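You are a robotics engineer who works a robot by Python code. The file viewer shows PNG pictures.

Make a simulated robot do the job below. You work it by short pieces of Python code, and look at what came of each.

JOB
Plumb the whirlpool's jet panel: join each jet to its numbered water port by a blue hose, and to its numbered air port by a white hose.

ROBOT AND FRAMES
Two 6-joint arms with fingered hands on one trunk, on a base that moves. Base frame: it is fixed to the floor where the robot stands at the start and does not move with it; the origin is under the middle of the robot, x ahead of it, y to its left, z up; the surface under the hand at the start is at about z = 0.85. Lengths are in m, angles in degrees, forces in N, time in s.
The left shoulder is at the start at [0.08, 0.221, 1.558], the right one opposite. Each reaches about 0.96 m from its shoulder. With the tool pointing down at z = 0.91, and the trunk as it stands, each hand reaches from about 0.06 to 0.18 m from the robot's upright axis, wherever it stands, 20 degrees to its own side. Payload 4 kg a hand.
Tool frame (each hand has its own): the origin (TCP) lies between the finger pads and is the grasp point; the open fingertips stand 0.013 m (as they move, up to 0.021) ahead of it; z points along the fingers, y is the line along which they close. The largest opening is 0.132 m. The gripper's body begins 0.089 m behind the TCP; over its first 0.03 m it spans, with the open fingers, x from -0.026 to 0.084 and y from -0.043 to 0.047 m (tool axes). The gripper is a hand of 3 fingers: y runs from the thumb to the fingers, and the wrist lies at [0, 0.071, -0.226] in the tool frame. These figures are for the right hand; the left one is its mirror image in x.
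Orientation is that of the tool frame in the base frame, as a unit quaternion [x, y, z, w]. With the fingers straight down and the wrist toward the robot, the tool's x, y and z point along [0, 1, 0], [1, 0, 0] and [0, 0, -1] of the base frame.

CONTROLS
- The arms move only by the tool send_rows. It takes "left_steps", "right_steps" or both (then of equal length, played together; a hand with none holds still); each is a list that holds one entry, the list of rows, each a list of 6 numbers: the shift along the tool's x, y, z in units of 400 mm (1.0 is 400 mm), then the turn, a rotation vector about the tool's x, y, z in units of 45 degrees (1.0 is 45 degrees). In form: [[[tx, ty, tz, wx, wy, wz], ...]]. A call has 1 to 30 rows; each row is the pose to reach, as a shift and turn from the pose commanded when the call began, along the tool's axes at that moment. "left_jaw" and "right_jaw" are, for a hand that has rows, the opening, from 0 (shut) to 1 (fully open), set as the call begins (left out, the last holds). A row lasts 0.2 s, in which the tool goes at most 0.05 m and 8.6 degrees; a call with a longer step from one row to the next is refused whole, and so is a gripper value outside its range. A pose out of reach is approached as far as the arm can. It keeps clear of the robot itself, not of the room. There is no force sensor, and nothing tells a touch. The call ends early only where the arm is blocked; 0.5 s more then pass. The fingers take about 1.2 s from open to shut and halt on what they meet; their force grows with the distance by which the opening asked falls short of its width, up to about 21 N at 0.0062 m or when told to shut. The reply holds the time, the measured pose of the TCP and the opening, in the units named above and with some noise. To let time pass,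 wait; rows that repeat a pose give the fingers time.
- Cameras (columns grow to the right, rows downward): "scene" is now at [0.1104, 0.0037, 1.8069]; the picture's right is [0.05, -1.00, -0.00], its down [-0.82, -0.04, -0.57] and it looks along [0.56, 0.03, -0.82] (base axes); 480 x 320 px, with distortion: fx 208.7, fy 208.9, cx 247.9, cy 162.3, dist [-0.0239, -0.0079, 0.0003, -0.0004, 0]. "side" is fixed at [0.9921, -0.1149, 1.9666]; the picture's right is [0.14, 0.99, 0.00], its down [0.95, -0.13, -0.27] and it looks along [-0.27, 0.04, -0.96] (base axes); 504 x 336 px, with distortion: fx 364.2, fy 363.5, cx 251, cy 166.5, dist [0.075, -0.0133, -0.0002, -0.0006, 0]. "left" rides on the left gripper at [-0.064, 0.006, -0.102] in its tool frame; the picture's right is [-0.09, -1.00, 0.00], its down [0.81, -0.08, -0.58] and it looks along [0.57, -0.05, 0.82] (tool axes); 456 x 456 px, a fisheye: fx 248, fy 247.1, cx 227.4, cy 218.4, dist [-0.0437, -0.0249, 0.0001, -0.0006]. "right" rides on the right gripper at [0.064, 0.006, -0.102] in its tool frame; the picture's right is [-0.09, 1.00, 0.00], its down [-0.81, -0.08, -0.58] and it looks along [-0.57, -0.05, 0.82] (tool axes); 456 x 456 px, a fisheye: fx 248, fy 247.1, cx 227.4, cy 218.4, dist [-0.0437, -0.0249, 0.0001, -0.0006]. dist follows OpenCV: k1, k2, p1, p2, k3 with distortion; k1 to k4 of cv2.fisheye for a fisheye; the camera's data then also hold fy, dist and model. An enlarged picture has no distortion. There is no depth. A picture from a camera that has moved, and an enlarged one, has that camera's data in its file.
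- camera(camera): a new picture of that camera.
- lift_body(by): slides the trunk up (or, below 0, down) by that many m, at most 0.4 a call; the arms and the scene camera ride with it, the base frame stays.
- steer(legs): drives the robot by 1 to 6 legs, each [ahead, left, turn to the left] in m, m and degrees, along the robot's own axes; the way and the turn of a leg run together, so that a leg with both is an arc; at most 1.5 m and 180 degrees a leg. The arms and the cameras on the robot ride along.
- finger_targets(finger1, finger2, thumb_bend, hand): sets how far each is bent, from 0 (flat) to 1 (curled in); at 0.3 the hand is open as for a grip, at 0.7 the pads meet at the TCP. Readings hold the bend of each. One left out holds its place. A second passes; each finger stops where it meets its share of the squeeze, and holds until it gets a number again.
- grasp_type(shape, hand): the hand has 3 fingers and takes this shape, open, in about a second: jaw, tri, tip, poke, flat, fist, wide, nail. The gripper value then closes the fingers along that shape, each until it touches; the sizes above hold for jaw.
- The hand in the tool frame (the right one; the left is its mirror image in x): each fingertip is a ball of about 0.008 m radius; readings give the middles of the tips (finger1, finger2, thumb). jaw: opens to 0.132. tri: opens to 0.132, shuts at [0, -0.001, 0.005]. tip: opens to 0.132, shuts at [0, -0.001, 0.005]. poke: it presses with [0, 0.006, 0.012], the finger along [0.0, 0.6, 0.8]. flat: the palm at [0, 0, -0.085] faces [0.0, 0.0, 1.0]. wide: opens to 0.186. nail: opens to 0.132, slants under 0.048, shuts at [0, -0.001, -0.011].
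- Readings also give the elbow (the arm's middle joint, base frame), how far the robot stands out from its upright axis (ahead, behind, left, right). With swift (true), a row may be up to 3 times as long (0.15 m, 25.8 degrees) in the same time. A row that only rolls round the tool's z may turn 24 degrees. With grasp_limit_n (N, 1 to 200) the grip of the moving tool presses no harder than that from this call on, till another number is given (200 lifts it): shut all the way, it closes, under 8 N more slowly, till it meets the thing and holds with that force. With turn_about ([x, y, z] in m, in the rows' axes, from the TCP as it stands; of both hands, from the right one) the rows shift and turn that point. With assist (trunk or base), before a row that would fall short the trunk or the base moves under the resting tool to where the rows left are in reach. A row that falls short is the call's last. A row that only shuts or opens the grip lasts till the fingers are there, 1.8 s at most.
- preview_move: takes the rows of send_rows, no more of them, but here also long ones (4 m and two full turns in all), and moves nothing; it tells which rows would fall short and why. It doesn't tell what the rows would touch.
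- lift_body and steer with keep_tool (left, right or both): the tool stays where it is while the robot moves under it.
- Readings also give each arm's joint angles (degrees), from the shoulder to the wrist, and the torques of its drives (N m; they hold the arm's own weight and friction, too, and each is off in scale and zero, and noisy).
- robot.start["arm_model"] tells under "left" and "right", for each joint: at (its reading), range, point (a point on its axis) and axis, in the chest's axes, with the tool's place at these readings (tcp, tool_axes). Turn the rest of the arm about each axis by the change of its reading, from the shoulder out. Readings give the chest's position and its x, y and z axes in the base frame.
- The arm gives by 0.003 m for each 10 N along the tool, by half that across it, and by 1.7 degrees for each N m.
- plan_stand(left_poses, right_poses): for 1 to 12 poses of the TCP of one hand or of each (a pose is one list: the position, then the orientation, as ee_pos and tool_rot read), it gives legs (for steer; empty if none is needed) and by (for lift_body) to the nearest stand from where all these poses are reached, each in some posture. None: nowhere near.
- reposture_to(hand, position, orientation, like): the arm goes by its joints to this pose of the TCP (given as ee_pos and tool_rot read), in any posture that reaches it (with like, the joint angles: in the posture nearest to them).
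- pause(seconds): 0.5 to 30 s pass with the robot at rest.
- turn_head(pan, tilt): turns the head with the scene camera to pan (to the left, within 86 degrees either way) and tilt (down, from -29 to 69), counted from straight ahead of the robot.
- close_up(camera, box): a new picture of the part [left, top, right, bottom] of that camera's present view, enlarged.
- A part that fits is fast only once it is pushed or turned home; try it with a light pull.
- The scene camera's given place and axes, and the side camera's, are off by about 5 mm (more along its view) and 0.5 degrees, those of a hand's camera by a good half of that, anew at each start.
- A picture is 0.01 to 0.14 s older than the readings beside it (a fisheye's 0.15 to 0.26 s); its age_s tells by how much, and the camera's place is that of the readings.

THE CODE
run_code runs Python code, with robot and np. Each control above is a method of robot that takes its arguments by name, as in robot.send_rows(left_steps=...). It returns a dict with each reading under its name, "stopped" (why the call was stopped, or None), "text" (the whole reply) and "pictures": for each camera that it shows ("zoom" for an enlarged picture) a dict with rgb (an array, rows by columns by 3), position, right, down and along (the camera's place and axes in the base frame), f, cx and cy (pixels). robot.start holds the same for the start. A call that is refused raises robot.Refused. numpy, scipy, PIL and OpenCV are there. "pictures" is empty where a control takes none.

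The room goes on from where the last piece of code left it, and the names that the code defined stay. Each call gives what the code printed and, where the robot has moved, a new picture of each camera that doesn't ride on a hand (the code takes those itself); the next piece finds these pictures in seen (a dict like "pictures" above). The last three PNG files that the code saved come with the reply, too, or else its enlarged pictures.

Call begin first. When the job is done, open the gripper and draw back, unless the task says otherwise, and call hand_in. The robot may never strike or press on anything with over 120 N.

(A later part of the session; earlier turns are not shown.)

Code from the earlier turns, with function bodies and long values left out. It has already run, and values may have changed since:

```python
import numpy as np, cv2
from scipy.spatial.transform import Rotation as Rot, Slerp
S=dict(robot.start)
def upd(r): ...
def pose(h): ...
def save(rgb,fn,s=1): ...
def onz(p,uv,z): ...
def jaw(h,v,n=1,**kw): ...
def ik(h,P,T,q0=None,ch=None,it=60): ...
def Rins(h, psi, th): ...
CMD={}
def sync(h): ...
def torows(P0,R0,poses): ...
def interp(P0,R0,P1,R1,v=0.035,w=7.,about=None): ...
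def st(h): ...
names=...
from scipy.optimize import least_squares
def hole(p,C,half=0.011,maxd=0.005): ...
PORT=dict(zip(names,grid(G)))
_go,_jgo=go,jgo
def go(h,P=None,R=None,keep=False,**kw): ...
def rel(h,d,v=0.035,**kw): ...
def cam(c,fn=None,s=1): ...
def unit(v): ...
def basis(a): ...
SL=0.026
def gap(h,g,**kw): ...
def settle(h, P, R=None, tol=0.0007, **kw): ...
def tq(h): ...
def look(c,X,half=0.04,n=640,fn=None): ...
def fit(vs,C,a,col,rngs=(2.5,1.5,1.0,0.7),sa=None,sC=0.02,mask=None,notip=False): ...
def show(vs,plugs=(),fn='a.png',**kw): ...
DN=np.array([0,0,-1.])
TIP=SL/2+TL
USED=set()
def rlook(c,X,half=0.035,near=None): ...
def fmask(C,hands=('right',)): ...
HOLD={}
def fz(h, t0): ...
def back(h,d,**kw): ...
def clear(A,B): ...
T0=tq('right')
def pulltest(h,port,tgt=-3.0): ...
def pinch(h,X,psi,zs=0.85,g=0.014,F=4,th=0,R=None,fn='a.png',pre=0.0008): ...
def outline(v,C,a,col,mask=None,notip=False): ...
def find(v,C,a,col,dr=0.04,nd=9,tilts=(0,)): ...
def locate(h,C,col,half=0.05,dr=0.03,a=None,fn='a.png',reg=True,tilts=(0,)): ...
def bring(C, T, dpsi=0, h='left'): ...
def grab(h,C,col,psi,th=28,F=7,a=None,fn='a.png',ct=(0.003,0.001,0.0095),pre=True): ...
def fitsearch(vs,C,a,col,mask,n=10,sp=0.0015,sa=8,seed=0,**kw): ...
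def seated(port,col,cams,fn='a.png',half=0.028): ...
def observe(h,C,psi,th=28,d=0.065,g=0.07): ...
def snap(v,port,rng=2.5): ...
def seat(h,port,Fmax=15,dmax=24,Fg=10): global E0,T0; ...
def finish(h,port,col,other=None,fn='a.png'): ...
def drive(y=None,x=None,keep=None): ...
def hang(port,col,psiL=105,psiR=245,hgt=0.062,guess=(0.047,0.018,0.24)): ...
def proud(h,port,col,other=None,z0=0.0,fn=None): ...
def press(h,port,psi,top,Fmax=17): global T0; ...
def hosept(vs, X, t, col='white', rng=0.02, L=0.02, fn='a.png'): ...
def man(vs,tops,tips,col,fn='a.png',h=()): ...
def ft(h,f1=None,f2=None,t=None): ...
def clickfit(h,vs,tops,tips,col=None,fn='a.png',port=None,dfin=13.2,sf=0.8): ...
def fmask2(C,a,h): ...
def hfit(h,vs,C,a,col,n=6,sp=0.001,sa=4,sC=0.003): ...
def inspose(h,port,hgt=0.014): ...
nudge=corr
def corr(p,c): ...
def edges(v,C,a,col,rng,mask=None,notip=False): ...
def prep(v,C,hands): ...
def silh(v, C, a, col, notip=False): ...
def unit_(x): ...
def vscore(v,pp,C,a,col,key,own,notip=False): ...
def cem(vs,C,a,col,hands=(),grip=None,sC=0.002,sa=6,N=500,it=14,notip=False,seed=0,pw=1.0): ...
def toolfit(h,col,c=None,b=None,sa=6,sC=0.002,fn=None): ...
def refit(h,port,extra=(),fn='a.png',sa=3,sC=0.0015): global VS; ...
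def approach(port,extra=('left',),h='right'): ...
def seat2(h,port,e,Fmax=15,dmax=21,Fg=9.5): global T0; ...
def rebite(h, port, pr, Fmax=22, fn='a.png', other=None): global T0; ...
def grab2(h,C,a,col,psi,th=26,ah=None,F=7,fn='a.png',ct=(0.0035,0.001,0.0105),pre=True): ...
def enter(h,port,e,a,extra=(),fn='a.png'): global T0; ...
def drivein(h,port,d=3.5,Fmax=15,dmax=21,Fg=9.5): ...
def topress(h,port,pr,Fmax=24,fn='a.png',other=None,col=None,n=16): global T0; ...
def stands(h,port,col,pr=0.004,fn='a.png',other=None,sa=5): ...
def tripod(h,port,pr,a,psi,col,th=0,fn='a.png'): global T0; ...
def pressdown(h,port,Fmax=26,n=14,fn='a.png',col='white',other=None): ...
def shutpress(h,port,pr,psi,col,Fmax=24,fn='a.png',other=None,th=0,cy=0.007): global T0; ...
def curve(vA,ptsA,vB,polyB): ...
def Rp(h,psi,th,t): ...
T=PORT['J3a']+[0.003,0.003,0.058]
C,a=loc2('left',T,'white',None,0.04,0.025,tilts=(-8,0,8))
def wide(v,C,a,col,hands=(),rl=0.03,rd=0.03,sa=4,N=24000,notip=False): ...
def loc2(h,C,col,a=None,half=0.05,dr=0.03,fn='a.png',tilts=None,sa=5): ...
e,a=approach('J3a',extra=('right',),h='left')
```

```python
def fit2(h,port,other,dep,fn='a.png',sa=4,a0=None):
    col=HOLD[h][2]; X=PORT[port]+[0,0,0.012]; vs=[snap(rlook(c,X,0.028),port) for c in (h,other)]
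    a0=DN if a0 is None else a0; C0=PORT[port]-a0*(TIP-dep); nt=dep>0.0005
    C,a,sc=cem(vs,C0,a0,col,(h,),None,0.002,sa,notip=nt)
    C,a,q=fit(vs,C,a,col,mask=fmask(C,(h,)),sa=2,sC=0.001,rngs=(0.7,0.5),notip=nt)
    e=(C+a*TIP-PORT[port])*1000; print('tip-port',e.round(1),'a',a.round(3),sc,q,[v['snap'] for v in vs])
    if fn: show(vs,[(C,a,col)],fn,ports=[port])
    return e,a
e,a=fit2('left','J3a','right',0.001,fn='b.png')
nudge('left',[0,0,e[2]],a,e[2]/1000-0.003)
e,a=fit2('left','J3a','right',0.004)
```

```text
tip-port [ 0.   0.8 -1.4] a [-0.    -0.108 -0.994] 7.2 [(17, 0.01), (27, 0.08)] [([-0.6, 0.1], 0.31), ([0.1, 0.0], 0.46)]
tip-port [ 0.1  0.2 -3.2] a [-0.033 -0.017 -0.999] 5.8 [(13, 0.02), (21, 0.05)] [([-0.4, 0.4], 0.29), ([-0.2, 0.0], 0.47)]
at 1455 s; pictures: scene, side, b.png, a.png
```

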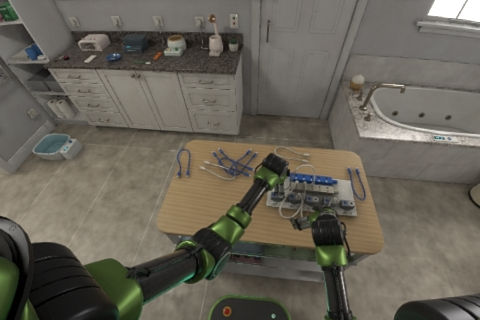

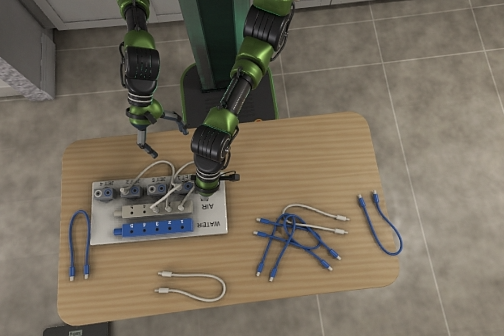

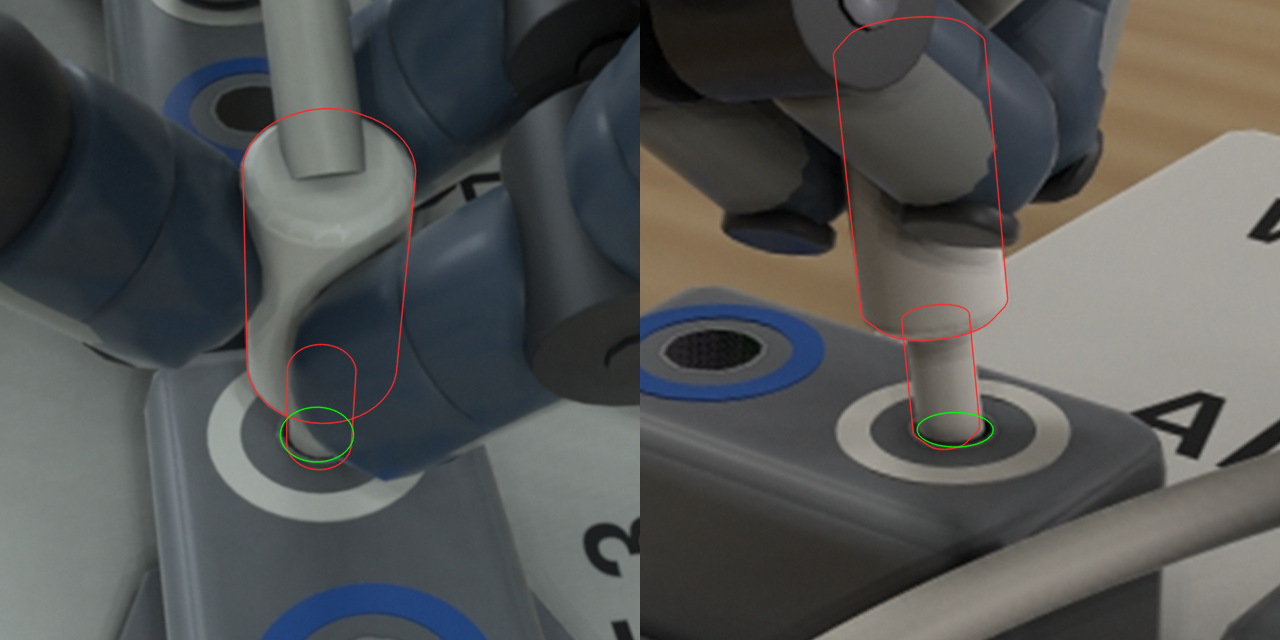

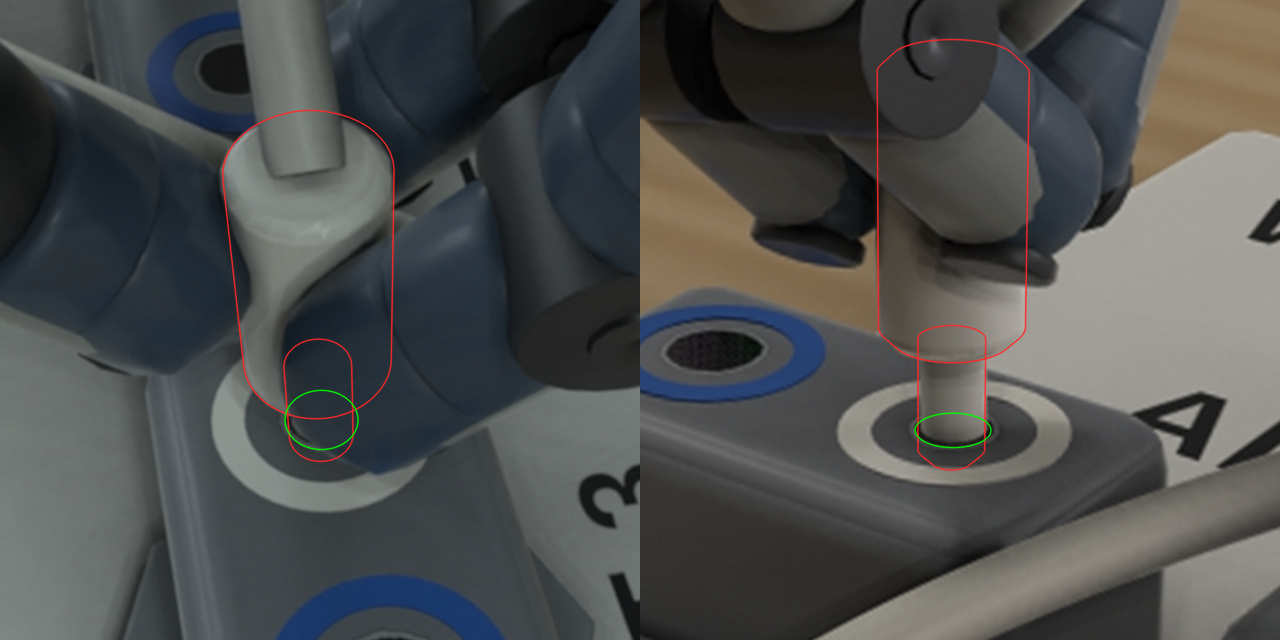

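```python
def steerin(h,port,other,e,a,Fg=9.5,Fmax=17,n=9,fn='a.png'):
    jaw(h,0,n=1,grasp_limit_n=Fg); tot=0
    for i in range(n):
        lat=np.r_[a[:2]*0.021*0.6,0]; lat=np.clip(lat,-0.001,0.001)
        rel(h,lat+[0,0,-0.002],v=0.002); tot+=2; F=fz(h,T0); Tp=np.array(S[h+'_fingertips'])*1000
        print(tot,F,'g %.1f d12 %.1f'%(Tp[:2,1].mean()-Tp[2,1],Tp[0,1]-Tp[1,1]),end=' ')
        e,a=fit2(h,port,other,min(0.012,-e[2]/1000+0.0012),fn=fn,sa=2.5,a0=a)
        if (e[2]<-11.3 and F[2]>9) or F[2]>Fmax or Tp[:2,1].mean()-Tp[2,1]<14.2: break
    return e,a
e,a=steerin('left','J3a','right',e,a)
```

```text
2 [-1.   1.2  5.2] g 15.9 d12 -1.0 tip-port [-0.1 -0.2 -3.2] a [-0.004 -0.025 -1.   ] 4.4 [(10, 0.02), (21, 0.02)] [([-0.5, 0.2], 0.28), ([-0.3, 0.0], 0.45)]
4 [-1.   0.8  3.4] g 15.9 d12 -1.0 tip-port [-2.3 -1.2 -4.8] a [-0.026 -0.047 -0.999] 3.1 [(12, 0.14), (23, 0.03)] [([-0.6, 0.3], 0.27), ([0.1, 0.0], 0.47)]
6 [-2.   3.2  6.8] g 15.9 d12 -1.0 tip-port [ 1.3  1.2 -6.4] a [-0.023 -0.039 -0.999] 3.5 [(10, 0.07), (21, 0.08)] [([-0.6, 0.2], 0.25), ([0.0, -0.1], 0.45)]
8 [-1.4  3.8  9. ] g 15.9 d12 -1.0 tip-port [-3.2 -1.9 -5.1] a [-0.059 -0.044 -0.997] 1.8 [(9, 0.25), (19, 0.08)] [([-0.7, 0.2], 0.25), ([-0.4, -0.1], 0.42)]
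10 [-1.   6.5 11. ] g 16.1 d12 -1.0 tip-port [-0.7 -0.4 -7.5] a [-0.024 -0.052 -0.998] 5.8 [(11, 0.04), (20, 0.03)] [([-0.6, 0.3], 0.26), ([0.1, 0.0], 0.4)]
12 [-0.2  7.2  9.2] g 16.1 d12 -1.0 tip-port [-3.4 -2.1 -8.9] a [-0.041 -0.07  -0.997] 5.9 [(11, 0.11), (22, 0.06)] [([-0.5, 0.4], 0.21), ([0.3, 0.1], 0.33)]
14 [-0.1  8.  10.8] g 16.1 d12 -1.0 tip-port [-4.8 -2.3 -9.5] a [-0.093 -0.059 -0.994] 5.2 [(10, 0.14), (17, 0.03)] [([-0.7, 0.2], 0.2), ([0.4, 0.1], 0.34)]
16 [-0.3 10.7 15.3] g 16.1 d12 -1.0 tip-port [ -5.5  -2.6 -10.2] a [-0.118 -0.065 -0.991] 7.1 [(15, 0.07), (18, 0.05)] [([-0.6, 0.2], 0.21), ([0.4, 0.3], 0.33)]
18 [ 0.3 12.5 19.4] g 15.7 d12 -0.8 tip-port [-5.9 -2.7 -9.9] a [-0.132 -0.057 -0.99 ] 4.7 [(8, 0.09), (21, 0.05)] [([-0.6, 0.3], 0.2), ([0.2, 0.3], 0.33)]
at 1461 s; pictures: scene, side, a.png
```

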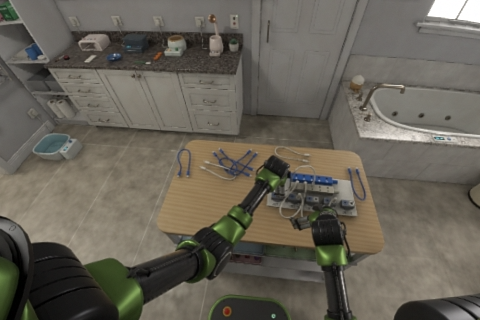

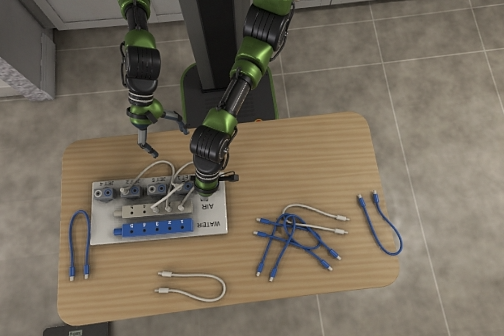

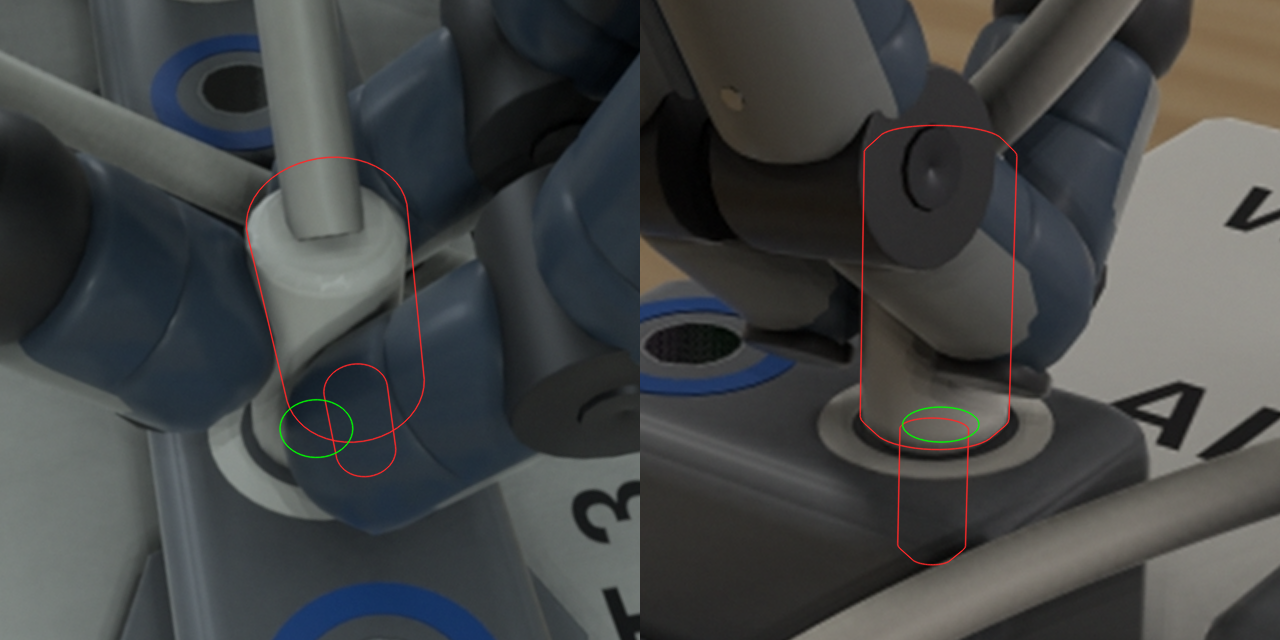

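```python
rel('left',[0.002,0.005,0.004],v=0.002); print(fz('left',T0))
Fs=[]
for i in range(6):
    F=fz('left',T0); Fs.append(F.tolist())
    if F[2]<-3: break
    rel('left',[0,0,0.0013],v=0.002)
print(Fs); v0=snap(rlook('right',PORT['J3a']+[0,0,0.012],0.028),'J3a')
rel('left',[0,0,-0.0015]); gap('left',0.026,grasp_limit_n=10); jaw('left',0.026/0.132,n=2); USED.add('J3a'); print(S['left_fingertips'])
back('left',[0.012,0,-0.024],v=0.006)
pr,a=stands('right','J3a','white',0.0,other='left'); show([v0],[(PORT['J3a']+[0,0,SL/2],DN,'white')],'b.png')
```

```text
[ 1.6  3.1 11.3]
[[1.6, 3.1, 11.3], [2.1, 1.3, 9.2], [2.5, 0.3, 5.9], [2.8, -1.5, 3.3], [3.4, -2.0, 1.9], [4.1, -2.3, -0.5]]
[[-0.0119, 0.0211, 0.005], [0.0125, 0.0211, 0.0042], [0.0009, -0.0217, 0.0044]]
J3a proud 0.3 [-1.4  0.7  0.5] [ 0.05 -0.03 -1.  ] 11.4 [(69, 0.02)]
at 1469 s; pictures: scene, side, a.png, b.png
```

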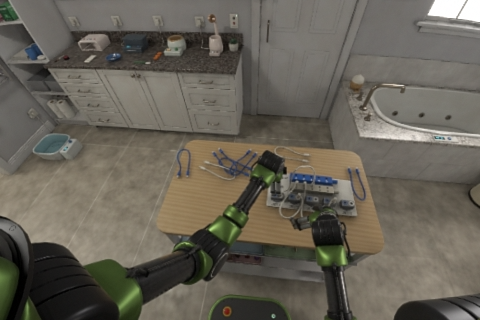

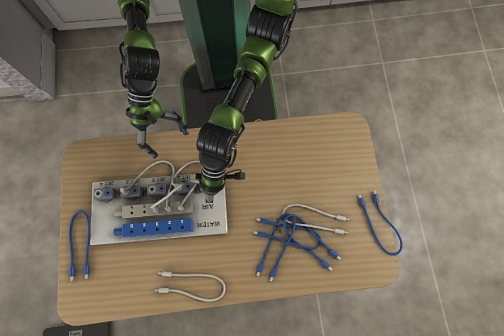

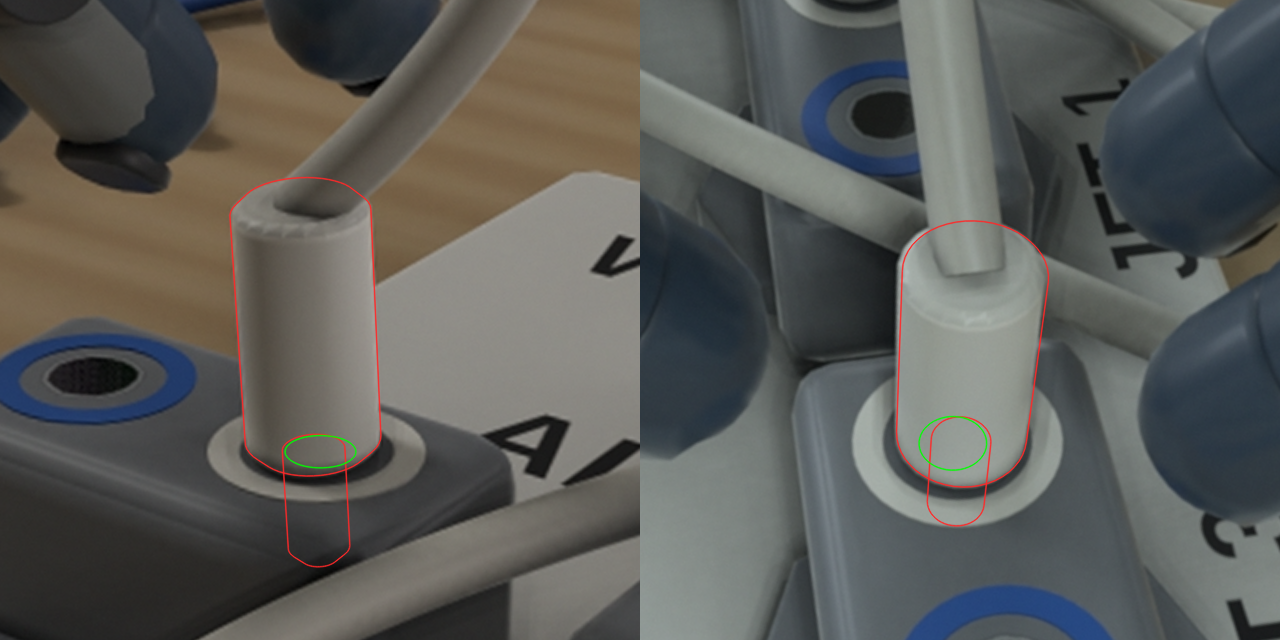

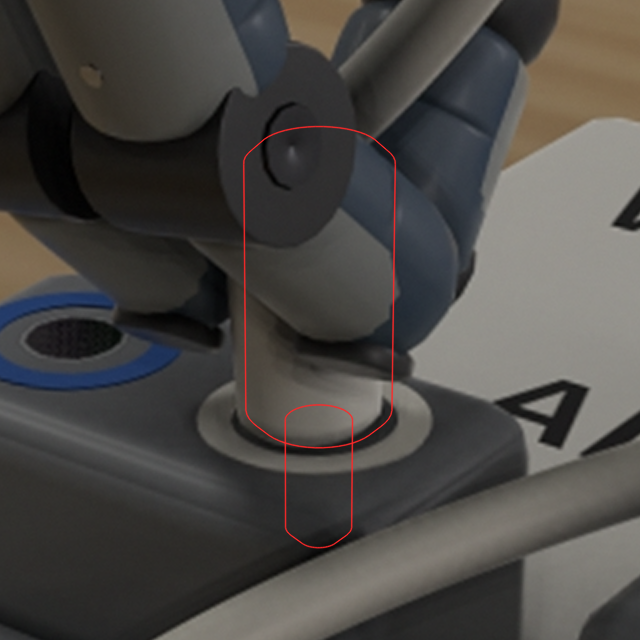

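```python
back('left',[0.04,0,-0.03],v=0.012); rel('left',[-0.02,0.04,0.02],v=0.02)
X=np.array([0.76,-0.30,0.98])
vs=[look('right',X,0.12),look('side',X,0.12),look('left',X,0.12)]
show(vs)
```

```text
at 1471 s; pictures: scene, side, a.png
```

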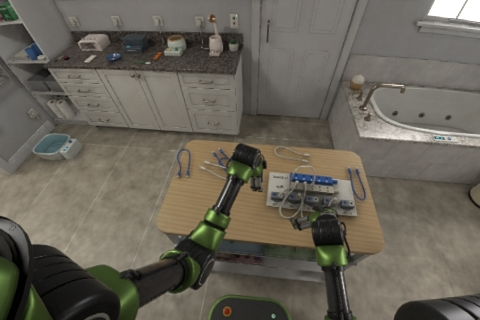

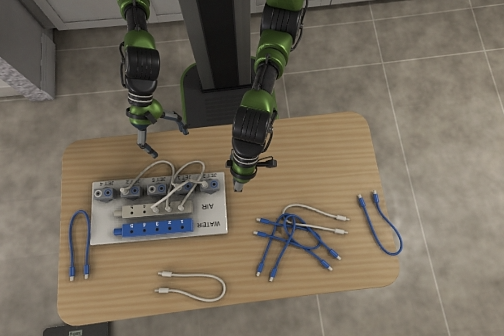

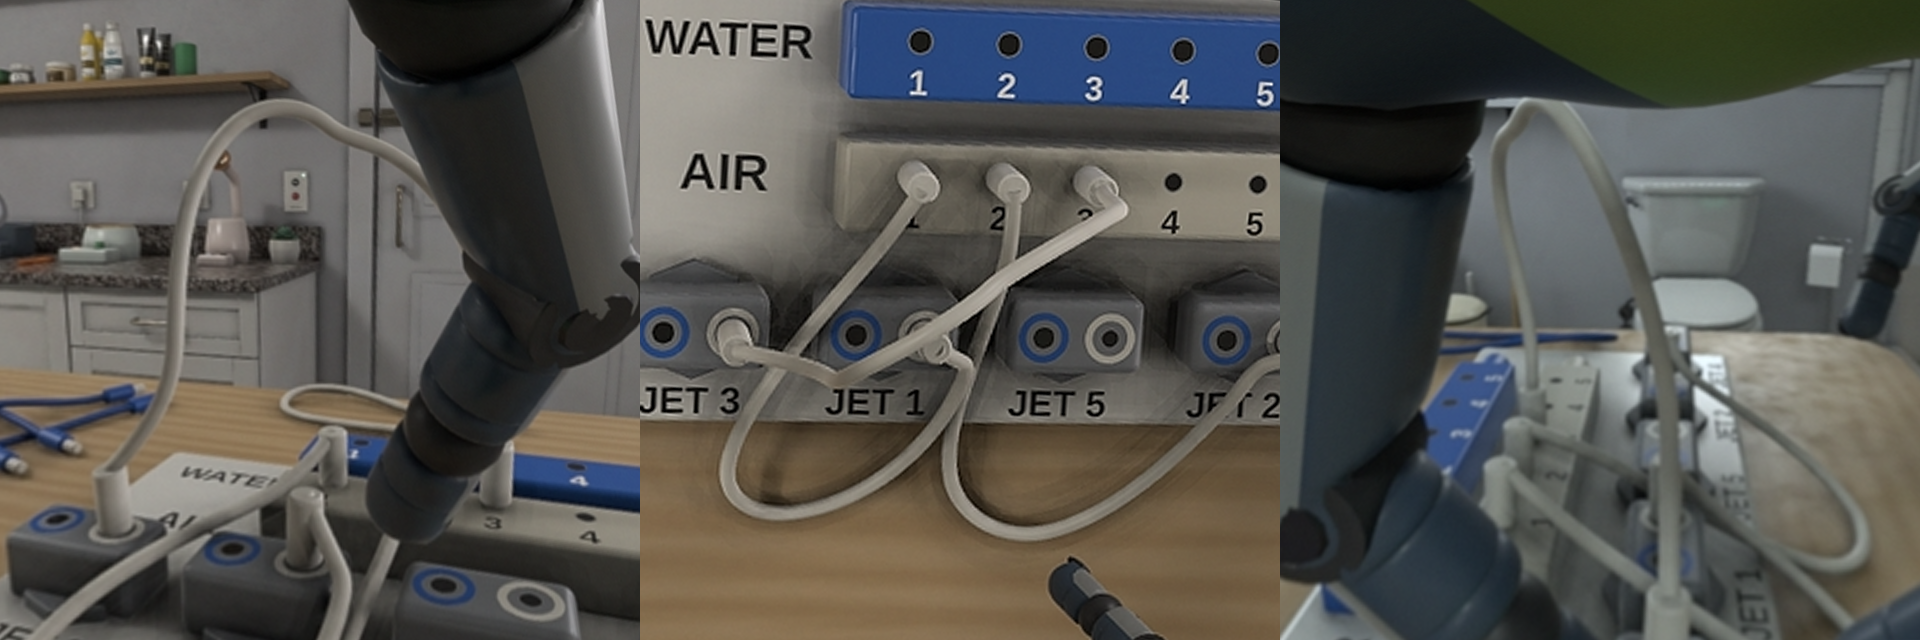

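```python
ptsA=[(113,470),(150,425),(172,370),(178,290),(187,210),(210,150),(245,115),(280,106),(315,117),(345,135),(385,150),(420,178)]
polyB=[(95,350),(130,357),(165,368),(197,378),(230,362),(290,330),(340,300),(370,275),(430,240),(485,208)]
H=curve(vs[0],ptsA,vs[1],polyB)
show(vs,pts=list(H))
```

```text
(113, 470) [ 0.7371 -0.2236  0.9217] 0.1
(150, 425) [ 0.7361 -0.2411  0.9418] 0.2
(172, 370) [ 0.7371 -0.2504  0.9632] 0.2
(178, 290) [ 0.7429 -0.251   0.9918] 0.1
(187, 210) [ 0.7517 -0.2516  1.0204] 0.2
(210, 150) [ 0.7614 -0.2574  1.0425] 0.1
(245, 115) [ 0.771  -0.2679  1.056 ] 0.1
(280, 106) [ 0.7784 -0.2796  1.0599] 0.1
(315, 117) [ 0.7841 -0.2921  1.0561] 0.2
(345, 135) [ 0.7903 -0.3031  1.0496] 0.2
(385, 150) [ 0.7969 -0.3181  1.044 ] 0.2
(420, 178) [ 0.801  -0.3321  1.0329] 0.0
cum [0.    0.027 0.05  0.079 0.109 0.134 0.154 0.168 0.182 0.196 0.214 0.232]
at 1471 s; pictures: a.png
```

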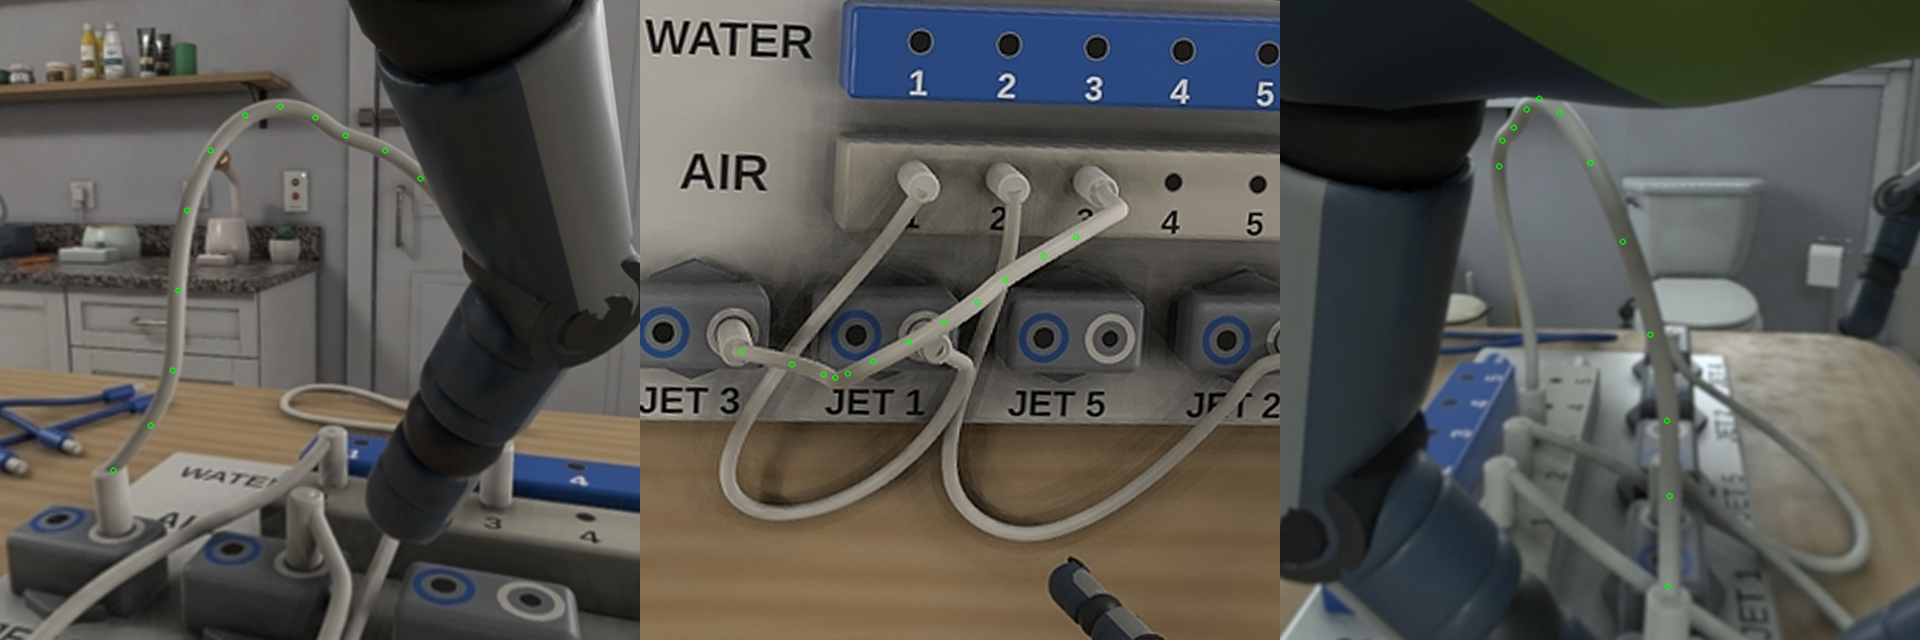

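```python
def ring(h,X,R,g=0.04,depth=0.012,pre=0.05,F=6):
    gap(h,g,grasp_limit_n=10); P=X+R[:,2]*depth
    go(h,P-R[:,2]*pre,R,v=0.02); go(h,P,R,v=0.01); v0=look(h,X,0.04)
    jaw(h,0,n=8,grasp_limit_n=F); print((np.array(S[h+'_fingertips'])*1000).round(1).tolist()); return v0
def sweep(h,pts,Fmax=3.5,v=0.006):
    Tq=None
    for P_,R_ in pts:
        P0,R0=CMD[h]; ps=interp(P0,R0,np.array(P_,float),R_,0.02,12)
        for p,r in ps:
            _go(h,p,r,v=v,w=4)
            e=pose(h)[0]-CMD[h][0]
            if Tq is None: Tq=tq(h)
            F=fz(h,Tq); Tq=tq(h)
            if np.linalg.norm(F)>Fmax: print('force step',F,'at',p); return False
    return True
rel('right',[-0.01,-0.12,0.08],v=0.025)
X=np.array([0.766,-0.262,1.049]); v0=ring('left',X,Rins('left',128,30))
show([v0,look('left',X,0.04)])
```

```text
[[-12.0, 3.1, 4.2], [11.8, 3.4, 3.6], [-0.2, -5.1, 3.5]]
at 1481 s; pictures: scene, side, a.png
```

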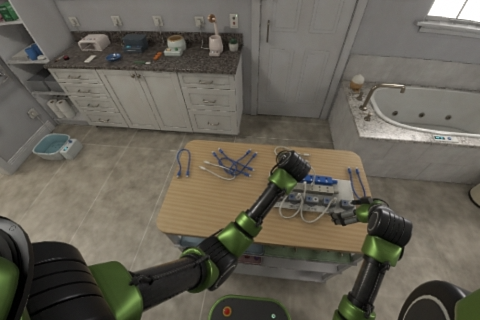

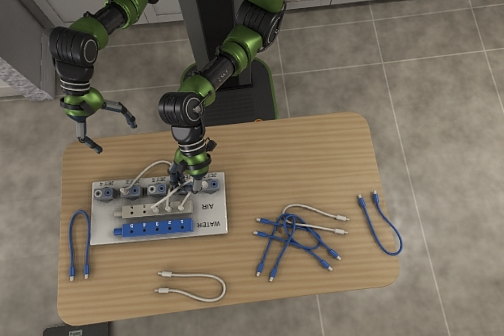

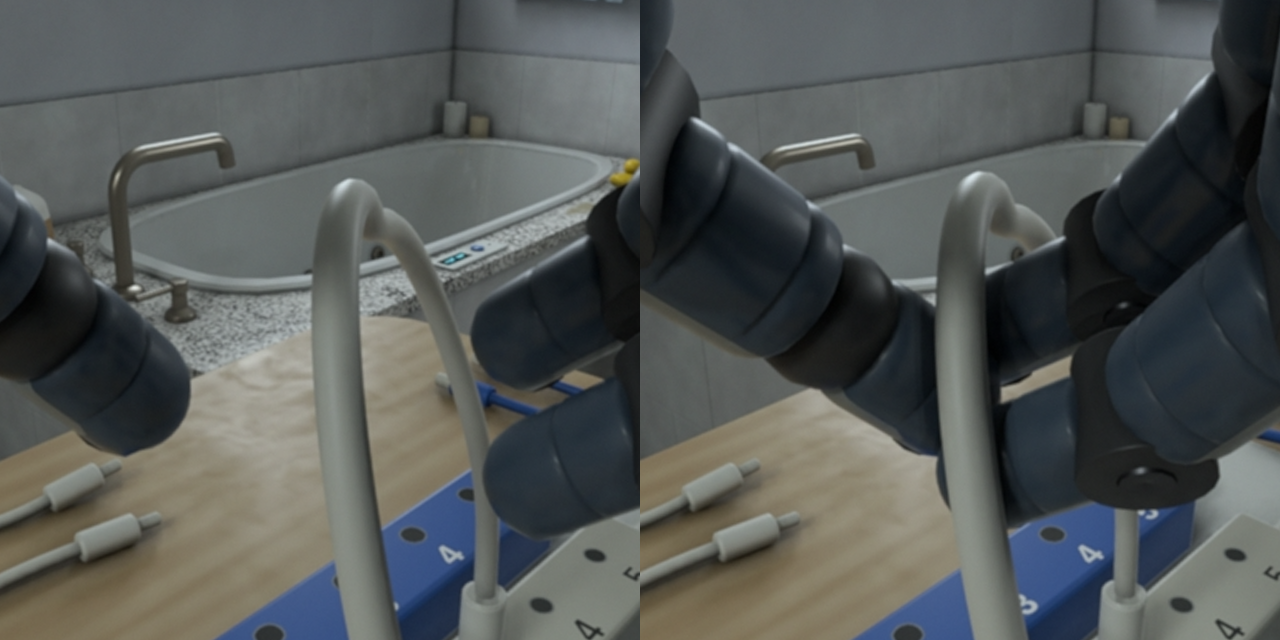

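```python
ok=sweep('left',[([0.72,-0.255,1.02],Rins('left',120,25)),([0.67,-0.245,0.975],Rins('left',110,18)),([0.635,-0.238,0.925],Rins('left',100,12)),([0.622,-0.236,0.895],Rins('left',95,10))])
v0=look('side',[0.72,-0.3,0.9],0.16,700); print(ok)
gap('left',0.05,grasp_limit_n=10); jaw('left',0.05/0.132,n=3); rel('left',[0,0.01,0.07],v=0.012); rel('left',[-0.02,0.1,0.06],v=0.025)
show([v0,look('side',[0.72,-0.3,0.9],0.16,700)])
```

```text
force step [ 3.9 -0.3  0.7] at [ 0.622 -0.236  0.895]
False
at 1502 s; pictures: scene, side, a.png
```

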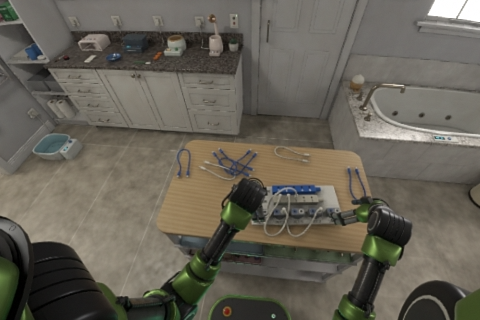

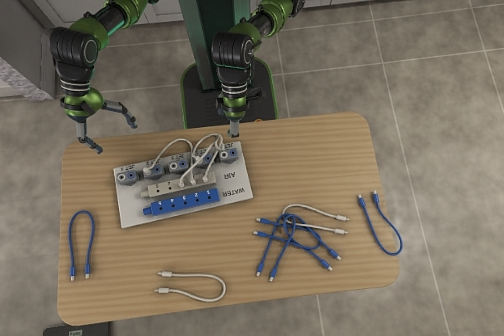

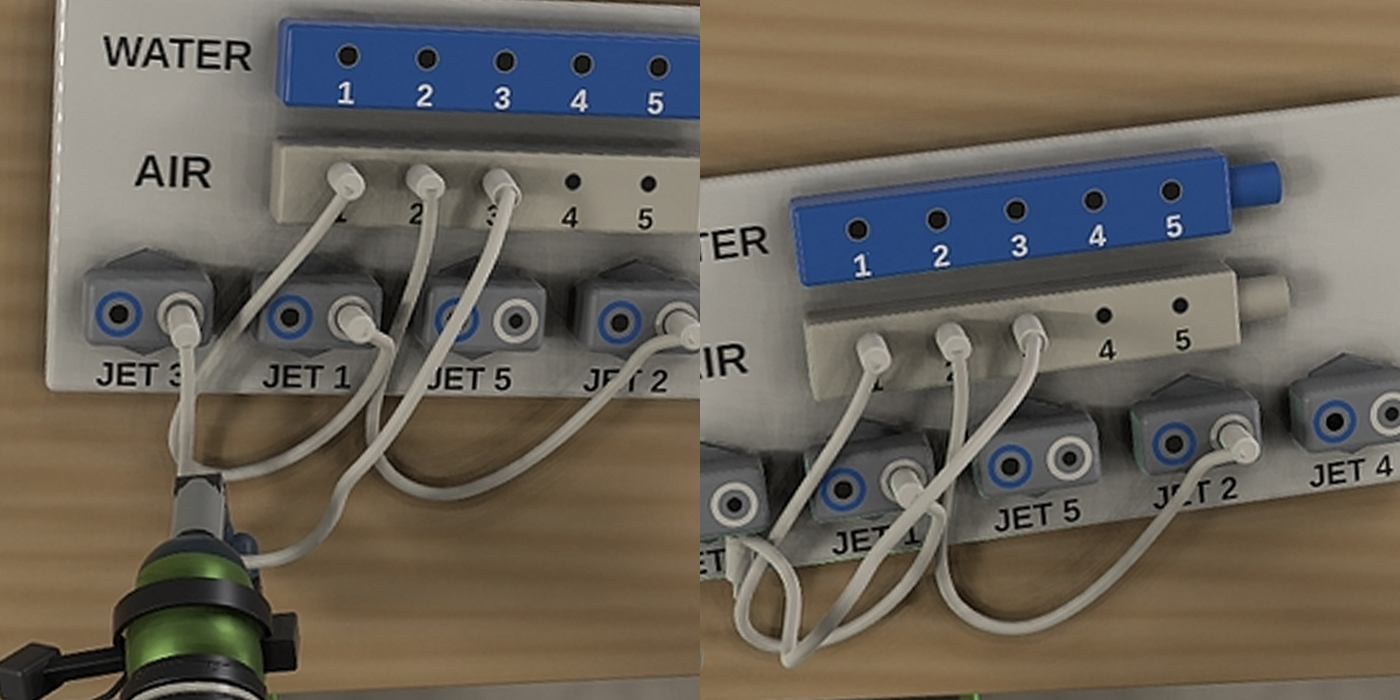

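```python
look('side',[0.72,-0.3,0.88],0.28,1000,'b.png')
save(np.hstack([cam('left')['rgb'],cam('right')['rgb']]),'c.png'); st('left'); st('right')
look('left',[0.66,-0.2,0.9],0.09,700,'a.png')
```

```text
left P [ 0.5991 -0.1271  1.0258] err [-2.9 -1.1  0.8] rot [-0.8  0.5  0. ] q [-33.9, 0.1, 0.0, 122.9, -17.2, -85.6, -141.3] gap 0.0451
right P [ 0.6082 -0.4247  1.0493] err [ 2.7478 -3.0404  1.8413] rot [-0.4  0.2  0.3] q [22.4, -15.2, 0.0, 136.1, 0.1, -71.5, -136.5] gap 0.0907
at 1502 s; pictures: b.png, c.png, a.png
```

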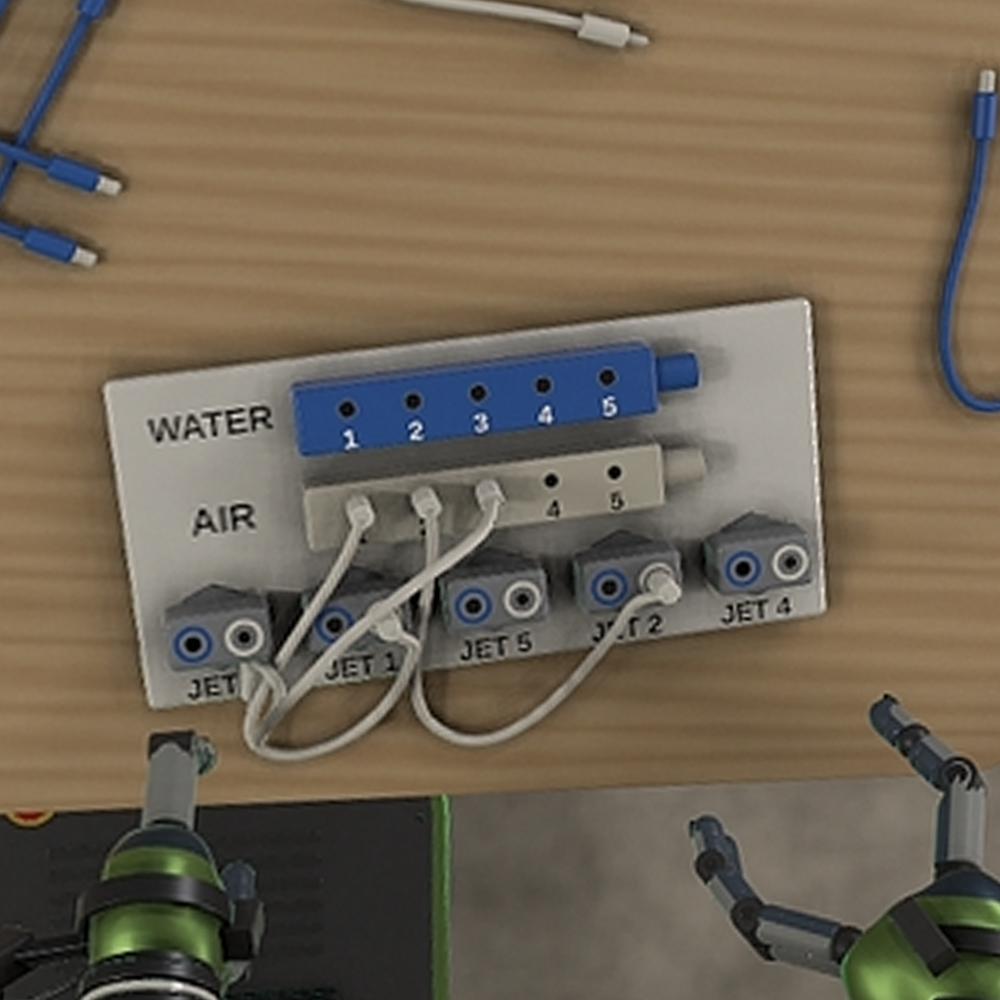

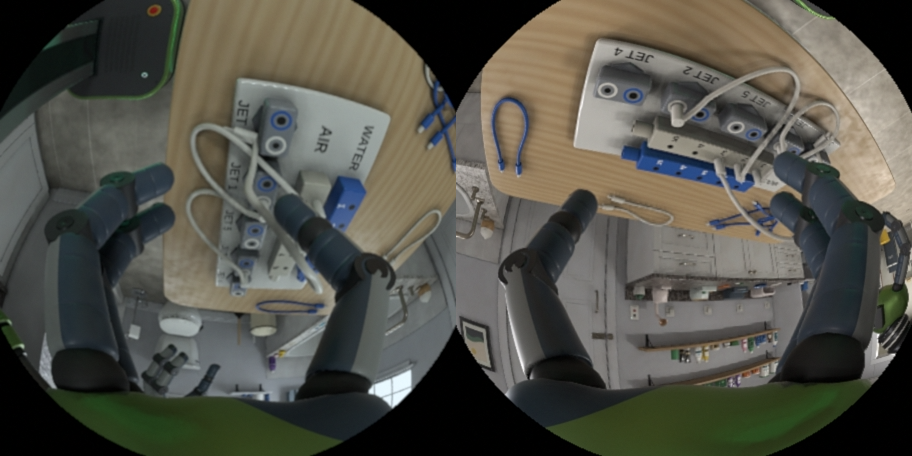

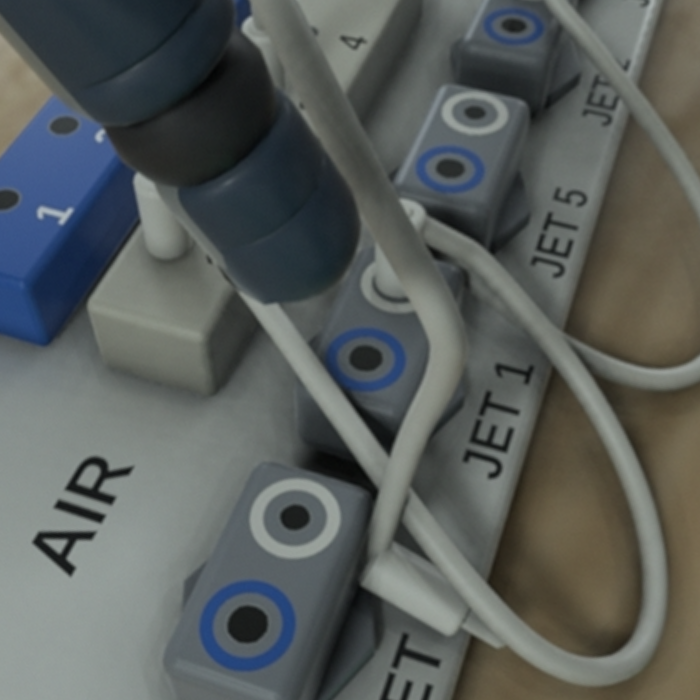

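```python
USED.discard('J3a')
PORT0={k:v.copy() for k,v in PORT.items()}; PC=np.mean(list(PORT0.values()),0)
def setpanel(x):
    global PX
    PX=np.array(x,float); Rz=Rot.from_euler('z',x[2],degrees=True)
    for k in PORT0: PORT[k]=PC+Rz.apply(PORT0[k]-PC)+[x[0],x[1],0]
def rigid(obs):
    A=np.array([PORT0[n]-PC for n,_ in obs]); B=np.array([p for _,p in obs])-PC
    f=lambda x:((Rot.from_euler('z',x[2],degrees=True).apply(A)+[x[0],x[1],0]-B)[:,:2]).ravel()*1000
    s=least_squares(f,PX if 'PX' in globals() else np.zeros(3),loss='cauchy',f_scale=1.0,x_scale=[0.001,0.001,0.3]); return s.x,np.abs(s.fun).mean()
v=look('side',[0.72,-0.3,0.88],0.28,1000)
obs=[(n,onz(v,p,0.895)) for n,p in (('J3w',(192,644)),('J4a',(790,562)),('W1',(347,409)),('W5',(607,377)),('J5w',(473,606)))]
A=np.array([PORT0[n]-PC for n,_ in obs]); B=np.array([p for _,p in obs])-PC
PX=np.array([-0.07,0.05,10.]); x,r=rigid(obs); setpanel(x); print(x,r)
def findpanel(cams=('side',),maxd=0.005):
    obs=[]
    for c in cams:
        for n in names:
            if n in USED: continue
            p=cam(c)
            if (PORT[n]-p['position'])@p['along']<0.04: continue
            try: w=look(c,PORT[n],0.02 if c!='side' else 0.035,200); h=hole(w,PORT[n],maxd=maxd)
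            except Exception as ex: continue
            r0=4.2 if (n[0]=='W' or n[-1]=='w') else 3.4
            if h is not None and abs(h[1]-r0)<0.9 and np.linalg.norm(h[0]-PORT[n])<maxd+0.001: obs.append((n,h[0]))
    x,r=rigid(obs); setpanel(x); print('panel',x.round(4),round(r,2),len(obs),[n for n,_ in obs])
findpanel()
print({k:PORT[k].round(3).tolist() for k in ('J3w','J3a','J4w','J4a')})
```

```text
[-0.0655  0.0752  8.4602] 0.1636993758658556
panel [-0.065   0.0757  8.4841] 0.07 15 ['J4a', 'J4w', 'J2w', 'J5a', 'J5w', 'J1w', 'J3a', 'J3w', 'A5', 'A4', 'W5', 'W4', 'W3', 'W2', 'W1']
{'J3w': [0.65, -0.127, 0.895], 'J3a': [0.652, -0.155, 0.895], 'J4w': [0.678, -0.437, 0.895], 'J4a': [0.68, -0.465, 0.895]}
at 1502 s; pictures: 3266_zoom.png, 3269_zoom.png, 3272_zoom.png
```

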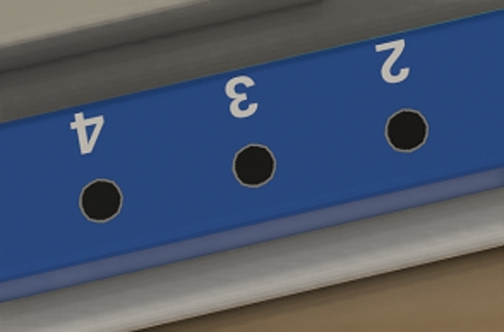

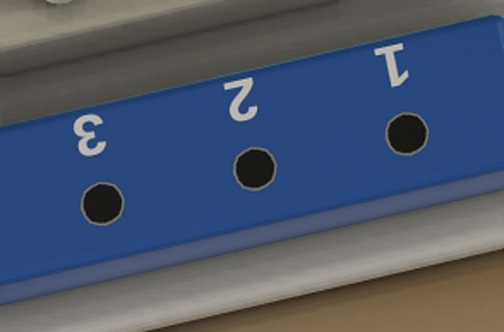

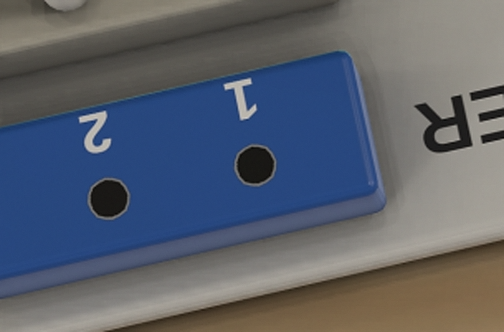

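```python
def both(pl,pr):
    while pl:
        a,b=pl[:30],pr[:30]; pl,pr=pl[30:],pr[30:]
        r=robot.send_rows(left_steps=[[list(map(float,x)) for x in torows(*CMD['left'],a)]],right_steps=[[list(map(float,x)) for x in torows(*CMD['right'],b)]]); upd(r)
        CMD['left']=a[-1]; CMD['right']=b[-1]
        if r['stopped']: print('STOPPED',r['stopped']); sync('left'); sync('right'); return False
    return True
u=unit(PORT['J3w']-PORT['J4a']); az=np.degrees(np.arctan2(u[1],u[0])); print(az)
GL=PORT['J3w']-u*0.004+[0,0,-0.007]; GR=(PORT['J4w']+PORT['J4a'])/2+[0,0,-0.007]
RLg=Rins('left',az,0); RRg=Rins('right',az+180,0)
gap('left',0.056,grasp_limit_n=10); gap('right',0.056,grasp_limit_n=10)
go('left',GL+[0,0.01,0.12],RLg,v=0.02); go('right',GR+[0,0,0.12],RRg,v=0.02,w=5)
settle('left',GL+[0,0,0.035],RLg,v=0.012); settle('right',GR+[0,0,0.035],RRg,v=0.012); st('left'); st('right')
show([look('left',GL,0.06),look('right',GR,0.06)])
```

```text
95.16335690992786
Traceback (most recent call last):
  File "code208", line 12, in <module>
    go('left',GL+[0,0.01,0.12],RLg,v=0.02); go('right',GR+[0,0,0.12],RRg,v=0.02,w=5)
                                            ~~^^^^^^^^^^^^^^^^^^^^^^^^^^^^^^^^^^^^^^
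  File "code17", line 5, in go
    return _go(h,P,R,**kw)
  File "code10", line 7, in go
    if not ok: raise Short('model says unreachable %s'%q.round())
               ^^^^^^^^^^^^^^^^^^^^^^^^^^^^^^^^^^^^^^^^^^^^^^^^^^
Short: model says unreachable [  20.   -2.    0.  123.   11.  -76. -172.]
at 1506 s; pictures: scene, side
```

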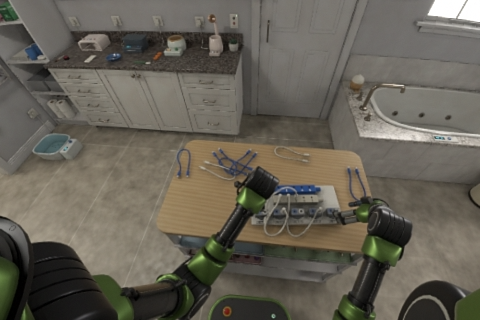

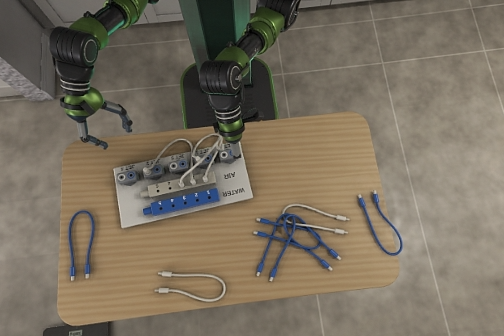

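```python
RRg=Rins('right',az,0)
Rz=Rot.from_euler('z',-PX[2],degrees=True).as_matrix(); mp=lambda P:PC+Rz@(P-PC-[PX[0],PX[1],0])
print([ (ik('right',P_,R_)[0].round(),round(ik('right',P_,R_)[1],4)) for P_,R_ in((GR+[0,0,0.1],Rins('right',155,0)),(GR+[0,0,0.08],RRg),(GR,RRg),(mp(GR),Rz@RRg))])
print([ (ik('left',P_,R_)[0].round(),round(ik('left',P_,R_)[1],4)) for P_,R_ in((GL,RLg),(mp(GL),Rz@RLg))])
go('right',GR+[0,-0.02,0.11],Rins('right',160,0),v=0.02,w=7); go('right',GR+[0,0,0.09],RRg,v=0.02,w=7)
settle('left',GL+[0,0,0.035],RLg,v=0.012); settle('right',GR+[0,0,0.035],RRg,v=0.012); st('left'); st('right')
show([look('left',GL,0.06),look('right',GR,0.06)])
```

```text
[(array([   5.,   17.,    0.,   95.,  -44., -115.,  -90.]), np.float64(0.023)), (array([  10.,   24.,    0.,   86.,  -19., -115.,  -28.]), np.float64(0.2184)), (array([  11.,   23.,    0.,   70.,  -14., -115.,  -22.]), np.float64(0.1059)), (array([  18.,   36.,    0.,   47.,  -11., -115.,  -18.]), np.float64(0.0467))]
[(array([ -35.,    6.,    0.,   93.,  -27.,  -68., -136.]), np.float64(0.0)), (array([ -34.,   23.,    0.,   69.,  -23.,  -58., -142.]), np.float64(0.0))]
Traceback (most recent call last):
  File "code209", line 5, in <module>
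    go('right',GR+[0,-0.02,0.11],Rins('right',160,0),v=0.02,w=7); go('right',GR+[0,0,0.09],RRg,v=0.02,w=7)
    ~~^^^^^^^^^^^^^^^^^^^^^^^^^^^^^^^^^^^^^^^^^^^^^^^^^^^^^^^^^^
  File "code17", line 5, in go
    return _go(h,P,R,**kw)
  File "code10", line 7, in go
    if not ok: raise Short('model says unreachable %s'%q.round())
               ^^^^^^^^^^^^^^^^^^^^^^^^^^^^^^^^^^^^^^^^^^^^^^^^^^
Short: model says unreachable [   8.   17.    0.   96.  -44. -115.  -97.]
at 1506 s; pictures: none, as the robot has not moved
```

```python
rel('left',[0,0.0,0.07],v=0.025); rel('right',[0.03,0.03,0.04],v=0.025)
drive(y=-0.29,x=0.14)
RLg=Rins('left',az+5,0); RRg=Rins('right',az+175,0)
print([ (ik('right',P_,R_)[0].round(),round(ik('right',P_,R_)[1],4)) for P_,R_ in((GR+[0,0,0.08],RRg),(GR,RRg),(mp(GR),Rz@RRg))])
print([ (ik('left',P_,R_)[0].round(),round(ik('left',P_,R_)[1],4)) for P_,R_ in((GL+[0,0,0.1],RLg),(GL,RLg),(mp(GL),Rz@RLg))])
st('left'); st('right')
```

```text
drive None [0.1369, -0.2899, -0.1]
[(array([  -9.,    4.,    0.,  108.,   -6.,  -73., -171.]), np.float64(0.0)), (array([  -9.,    2.,    0.,   97.,   -7.,  -60., -170.]), np.float64(0.0001)), (array([  -1.,    8.,    0.,   90.,   -7.,  -58., -170.]), np.float64(0.0))]
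[(array([ -11.,    1.,    0.,  115.,  -14.,  -78., -160.]), np.float64(0.0)), (array([ -11.,   -2.,    0.,  101.,  -15.,  -62., -156.]), np.float64(0.0)), (array([ -16.,   13.,    0.,   82.,  -13.,  -58., -159.]), np.float64(0.0))]
left P [ 0.6315 -0.2934  1.0745] err [0. 0. 0.] rot [0. 0. 0.] q [-33.8, 12.9, 0.0, 116.4, -24.3, -95.6, -150.5] gap 0.0555
right P [ 0.619  -0.5668  1.0889] err [0. 0. 0.] rot [0. 0. 0.] q [13.8, -8.7, 0.0, 138.3, -6.5, -80.5, -129.7] gap 0.0554
at 1510 s; pictures: scene, side
```

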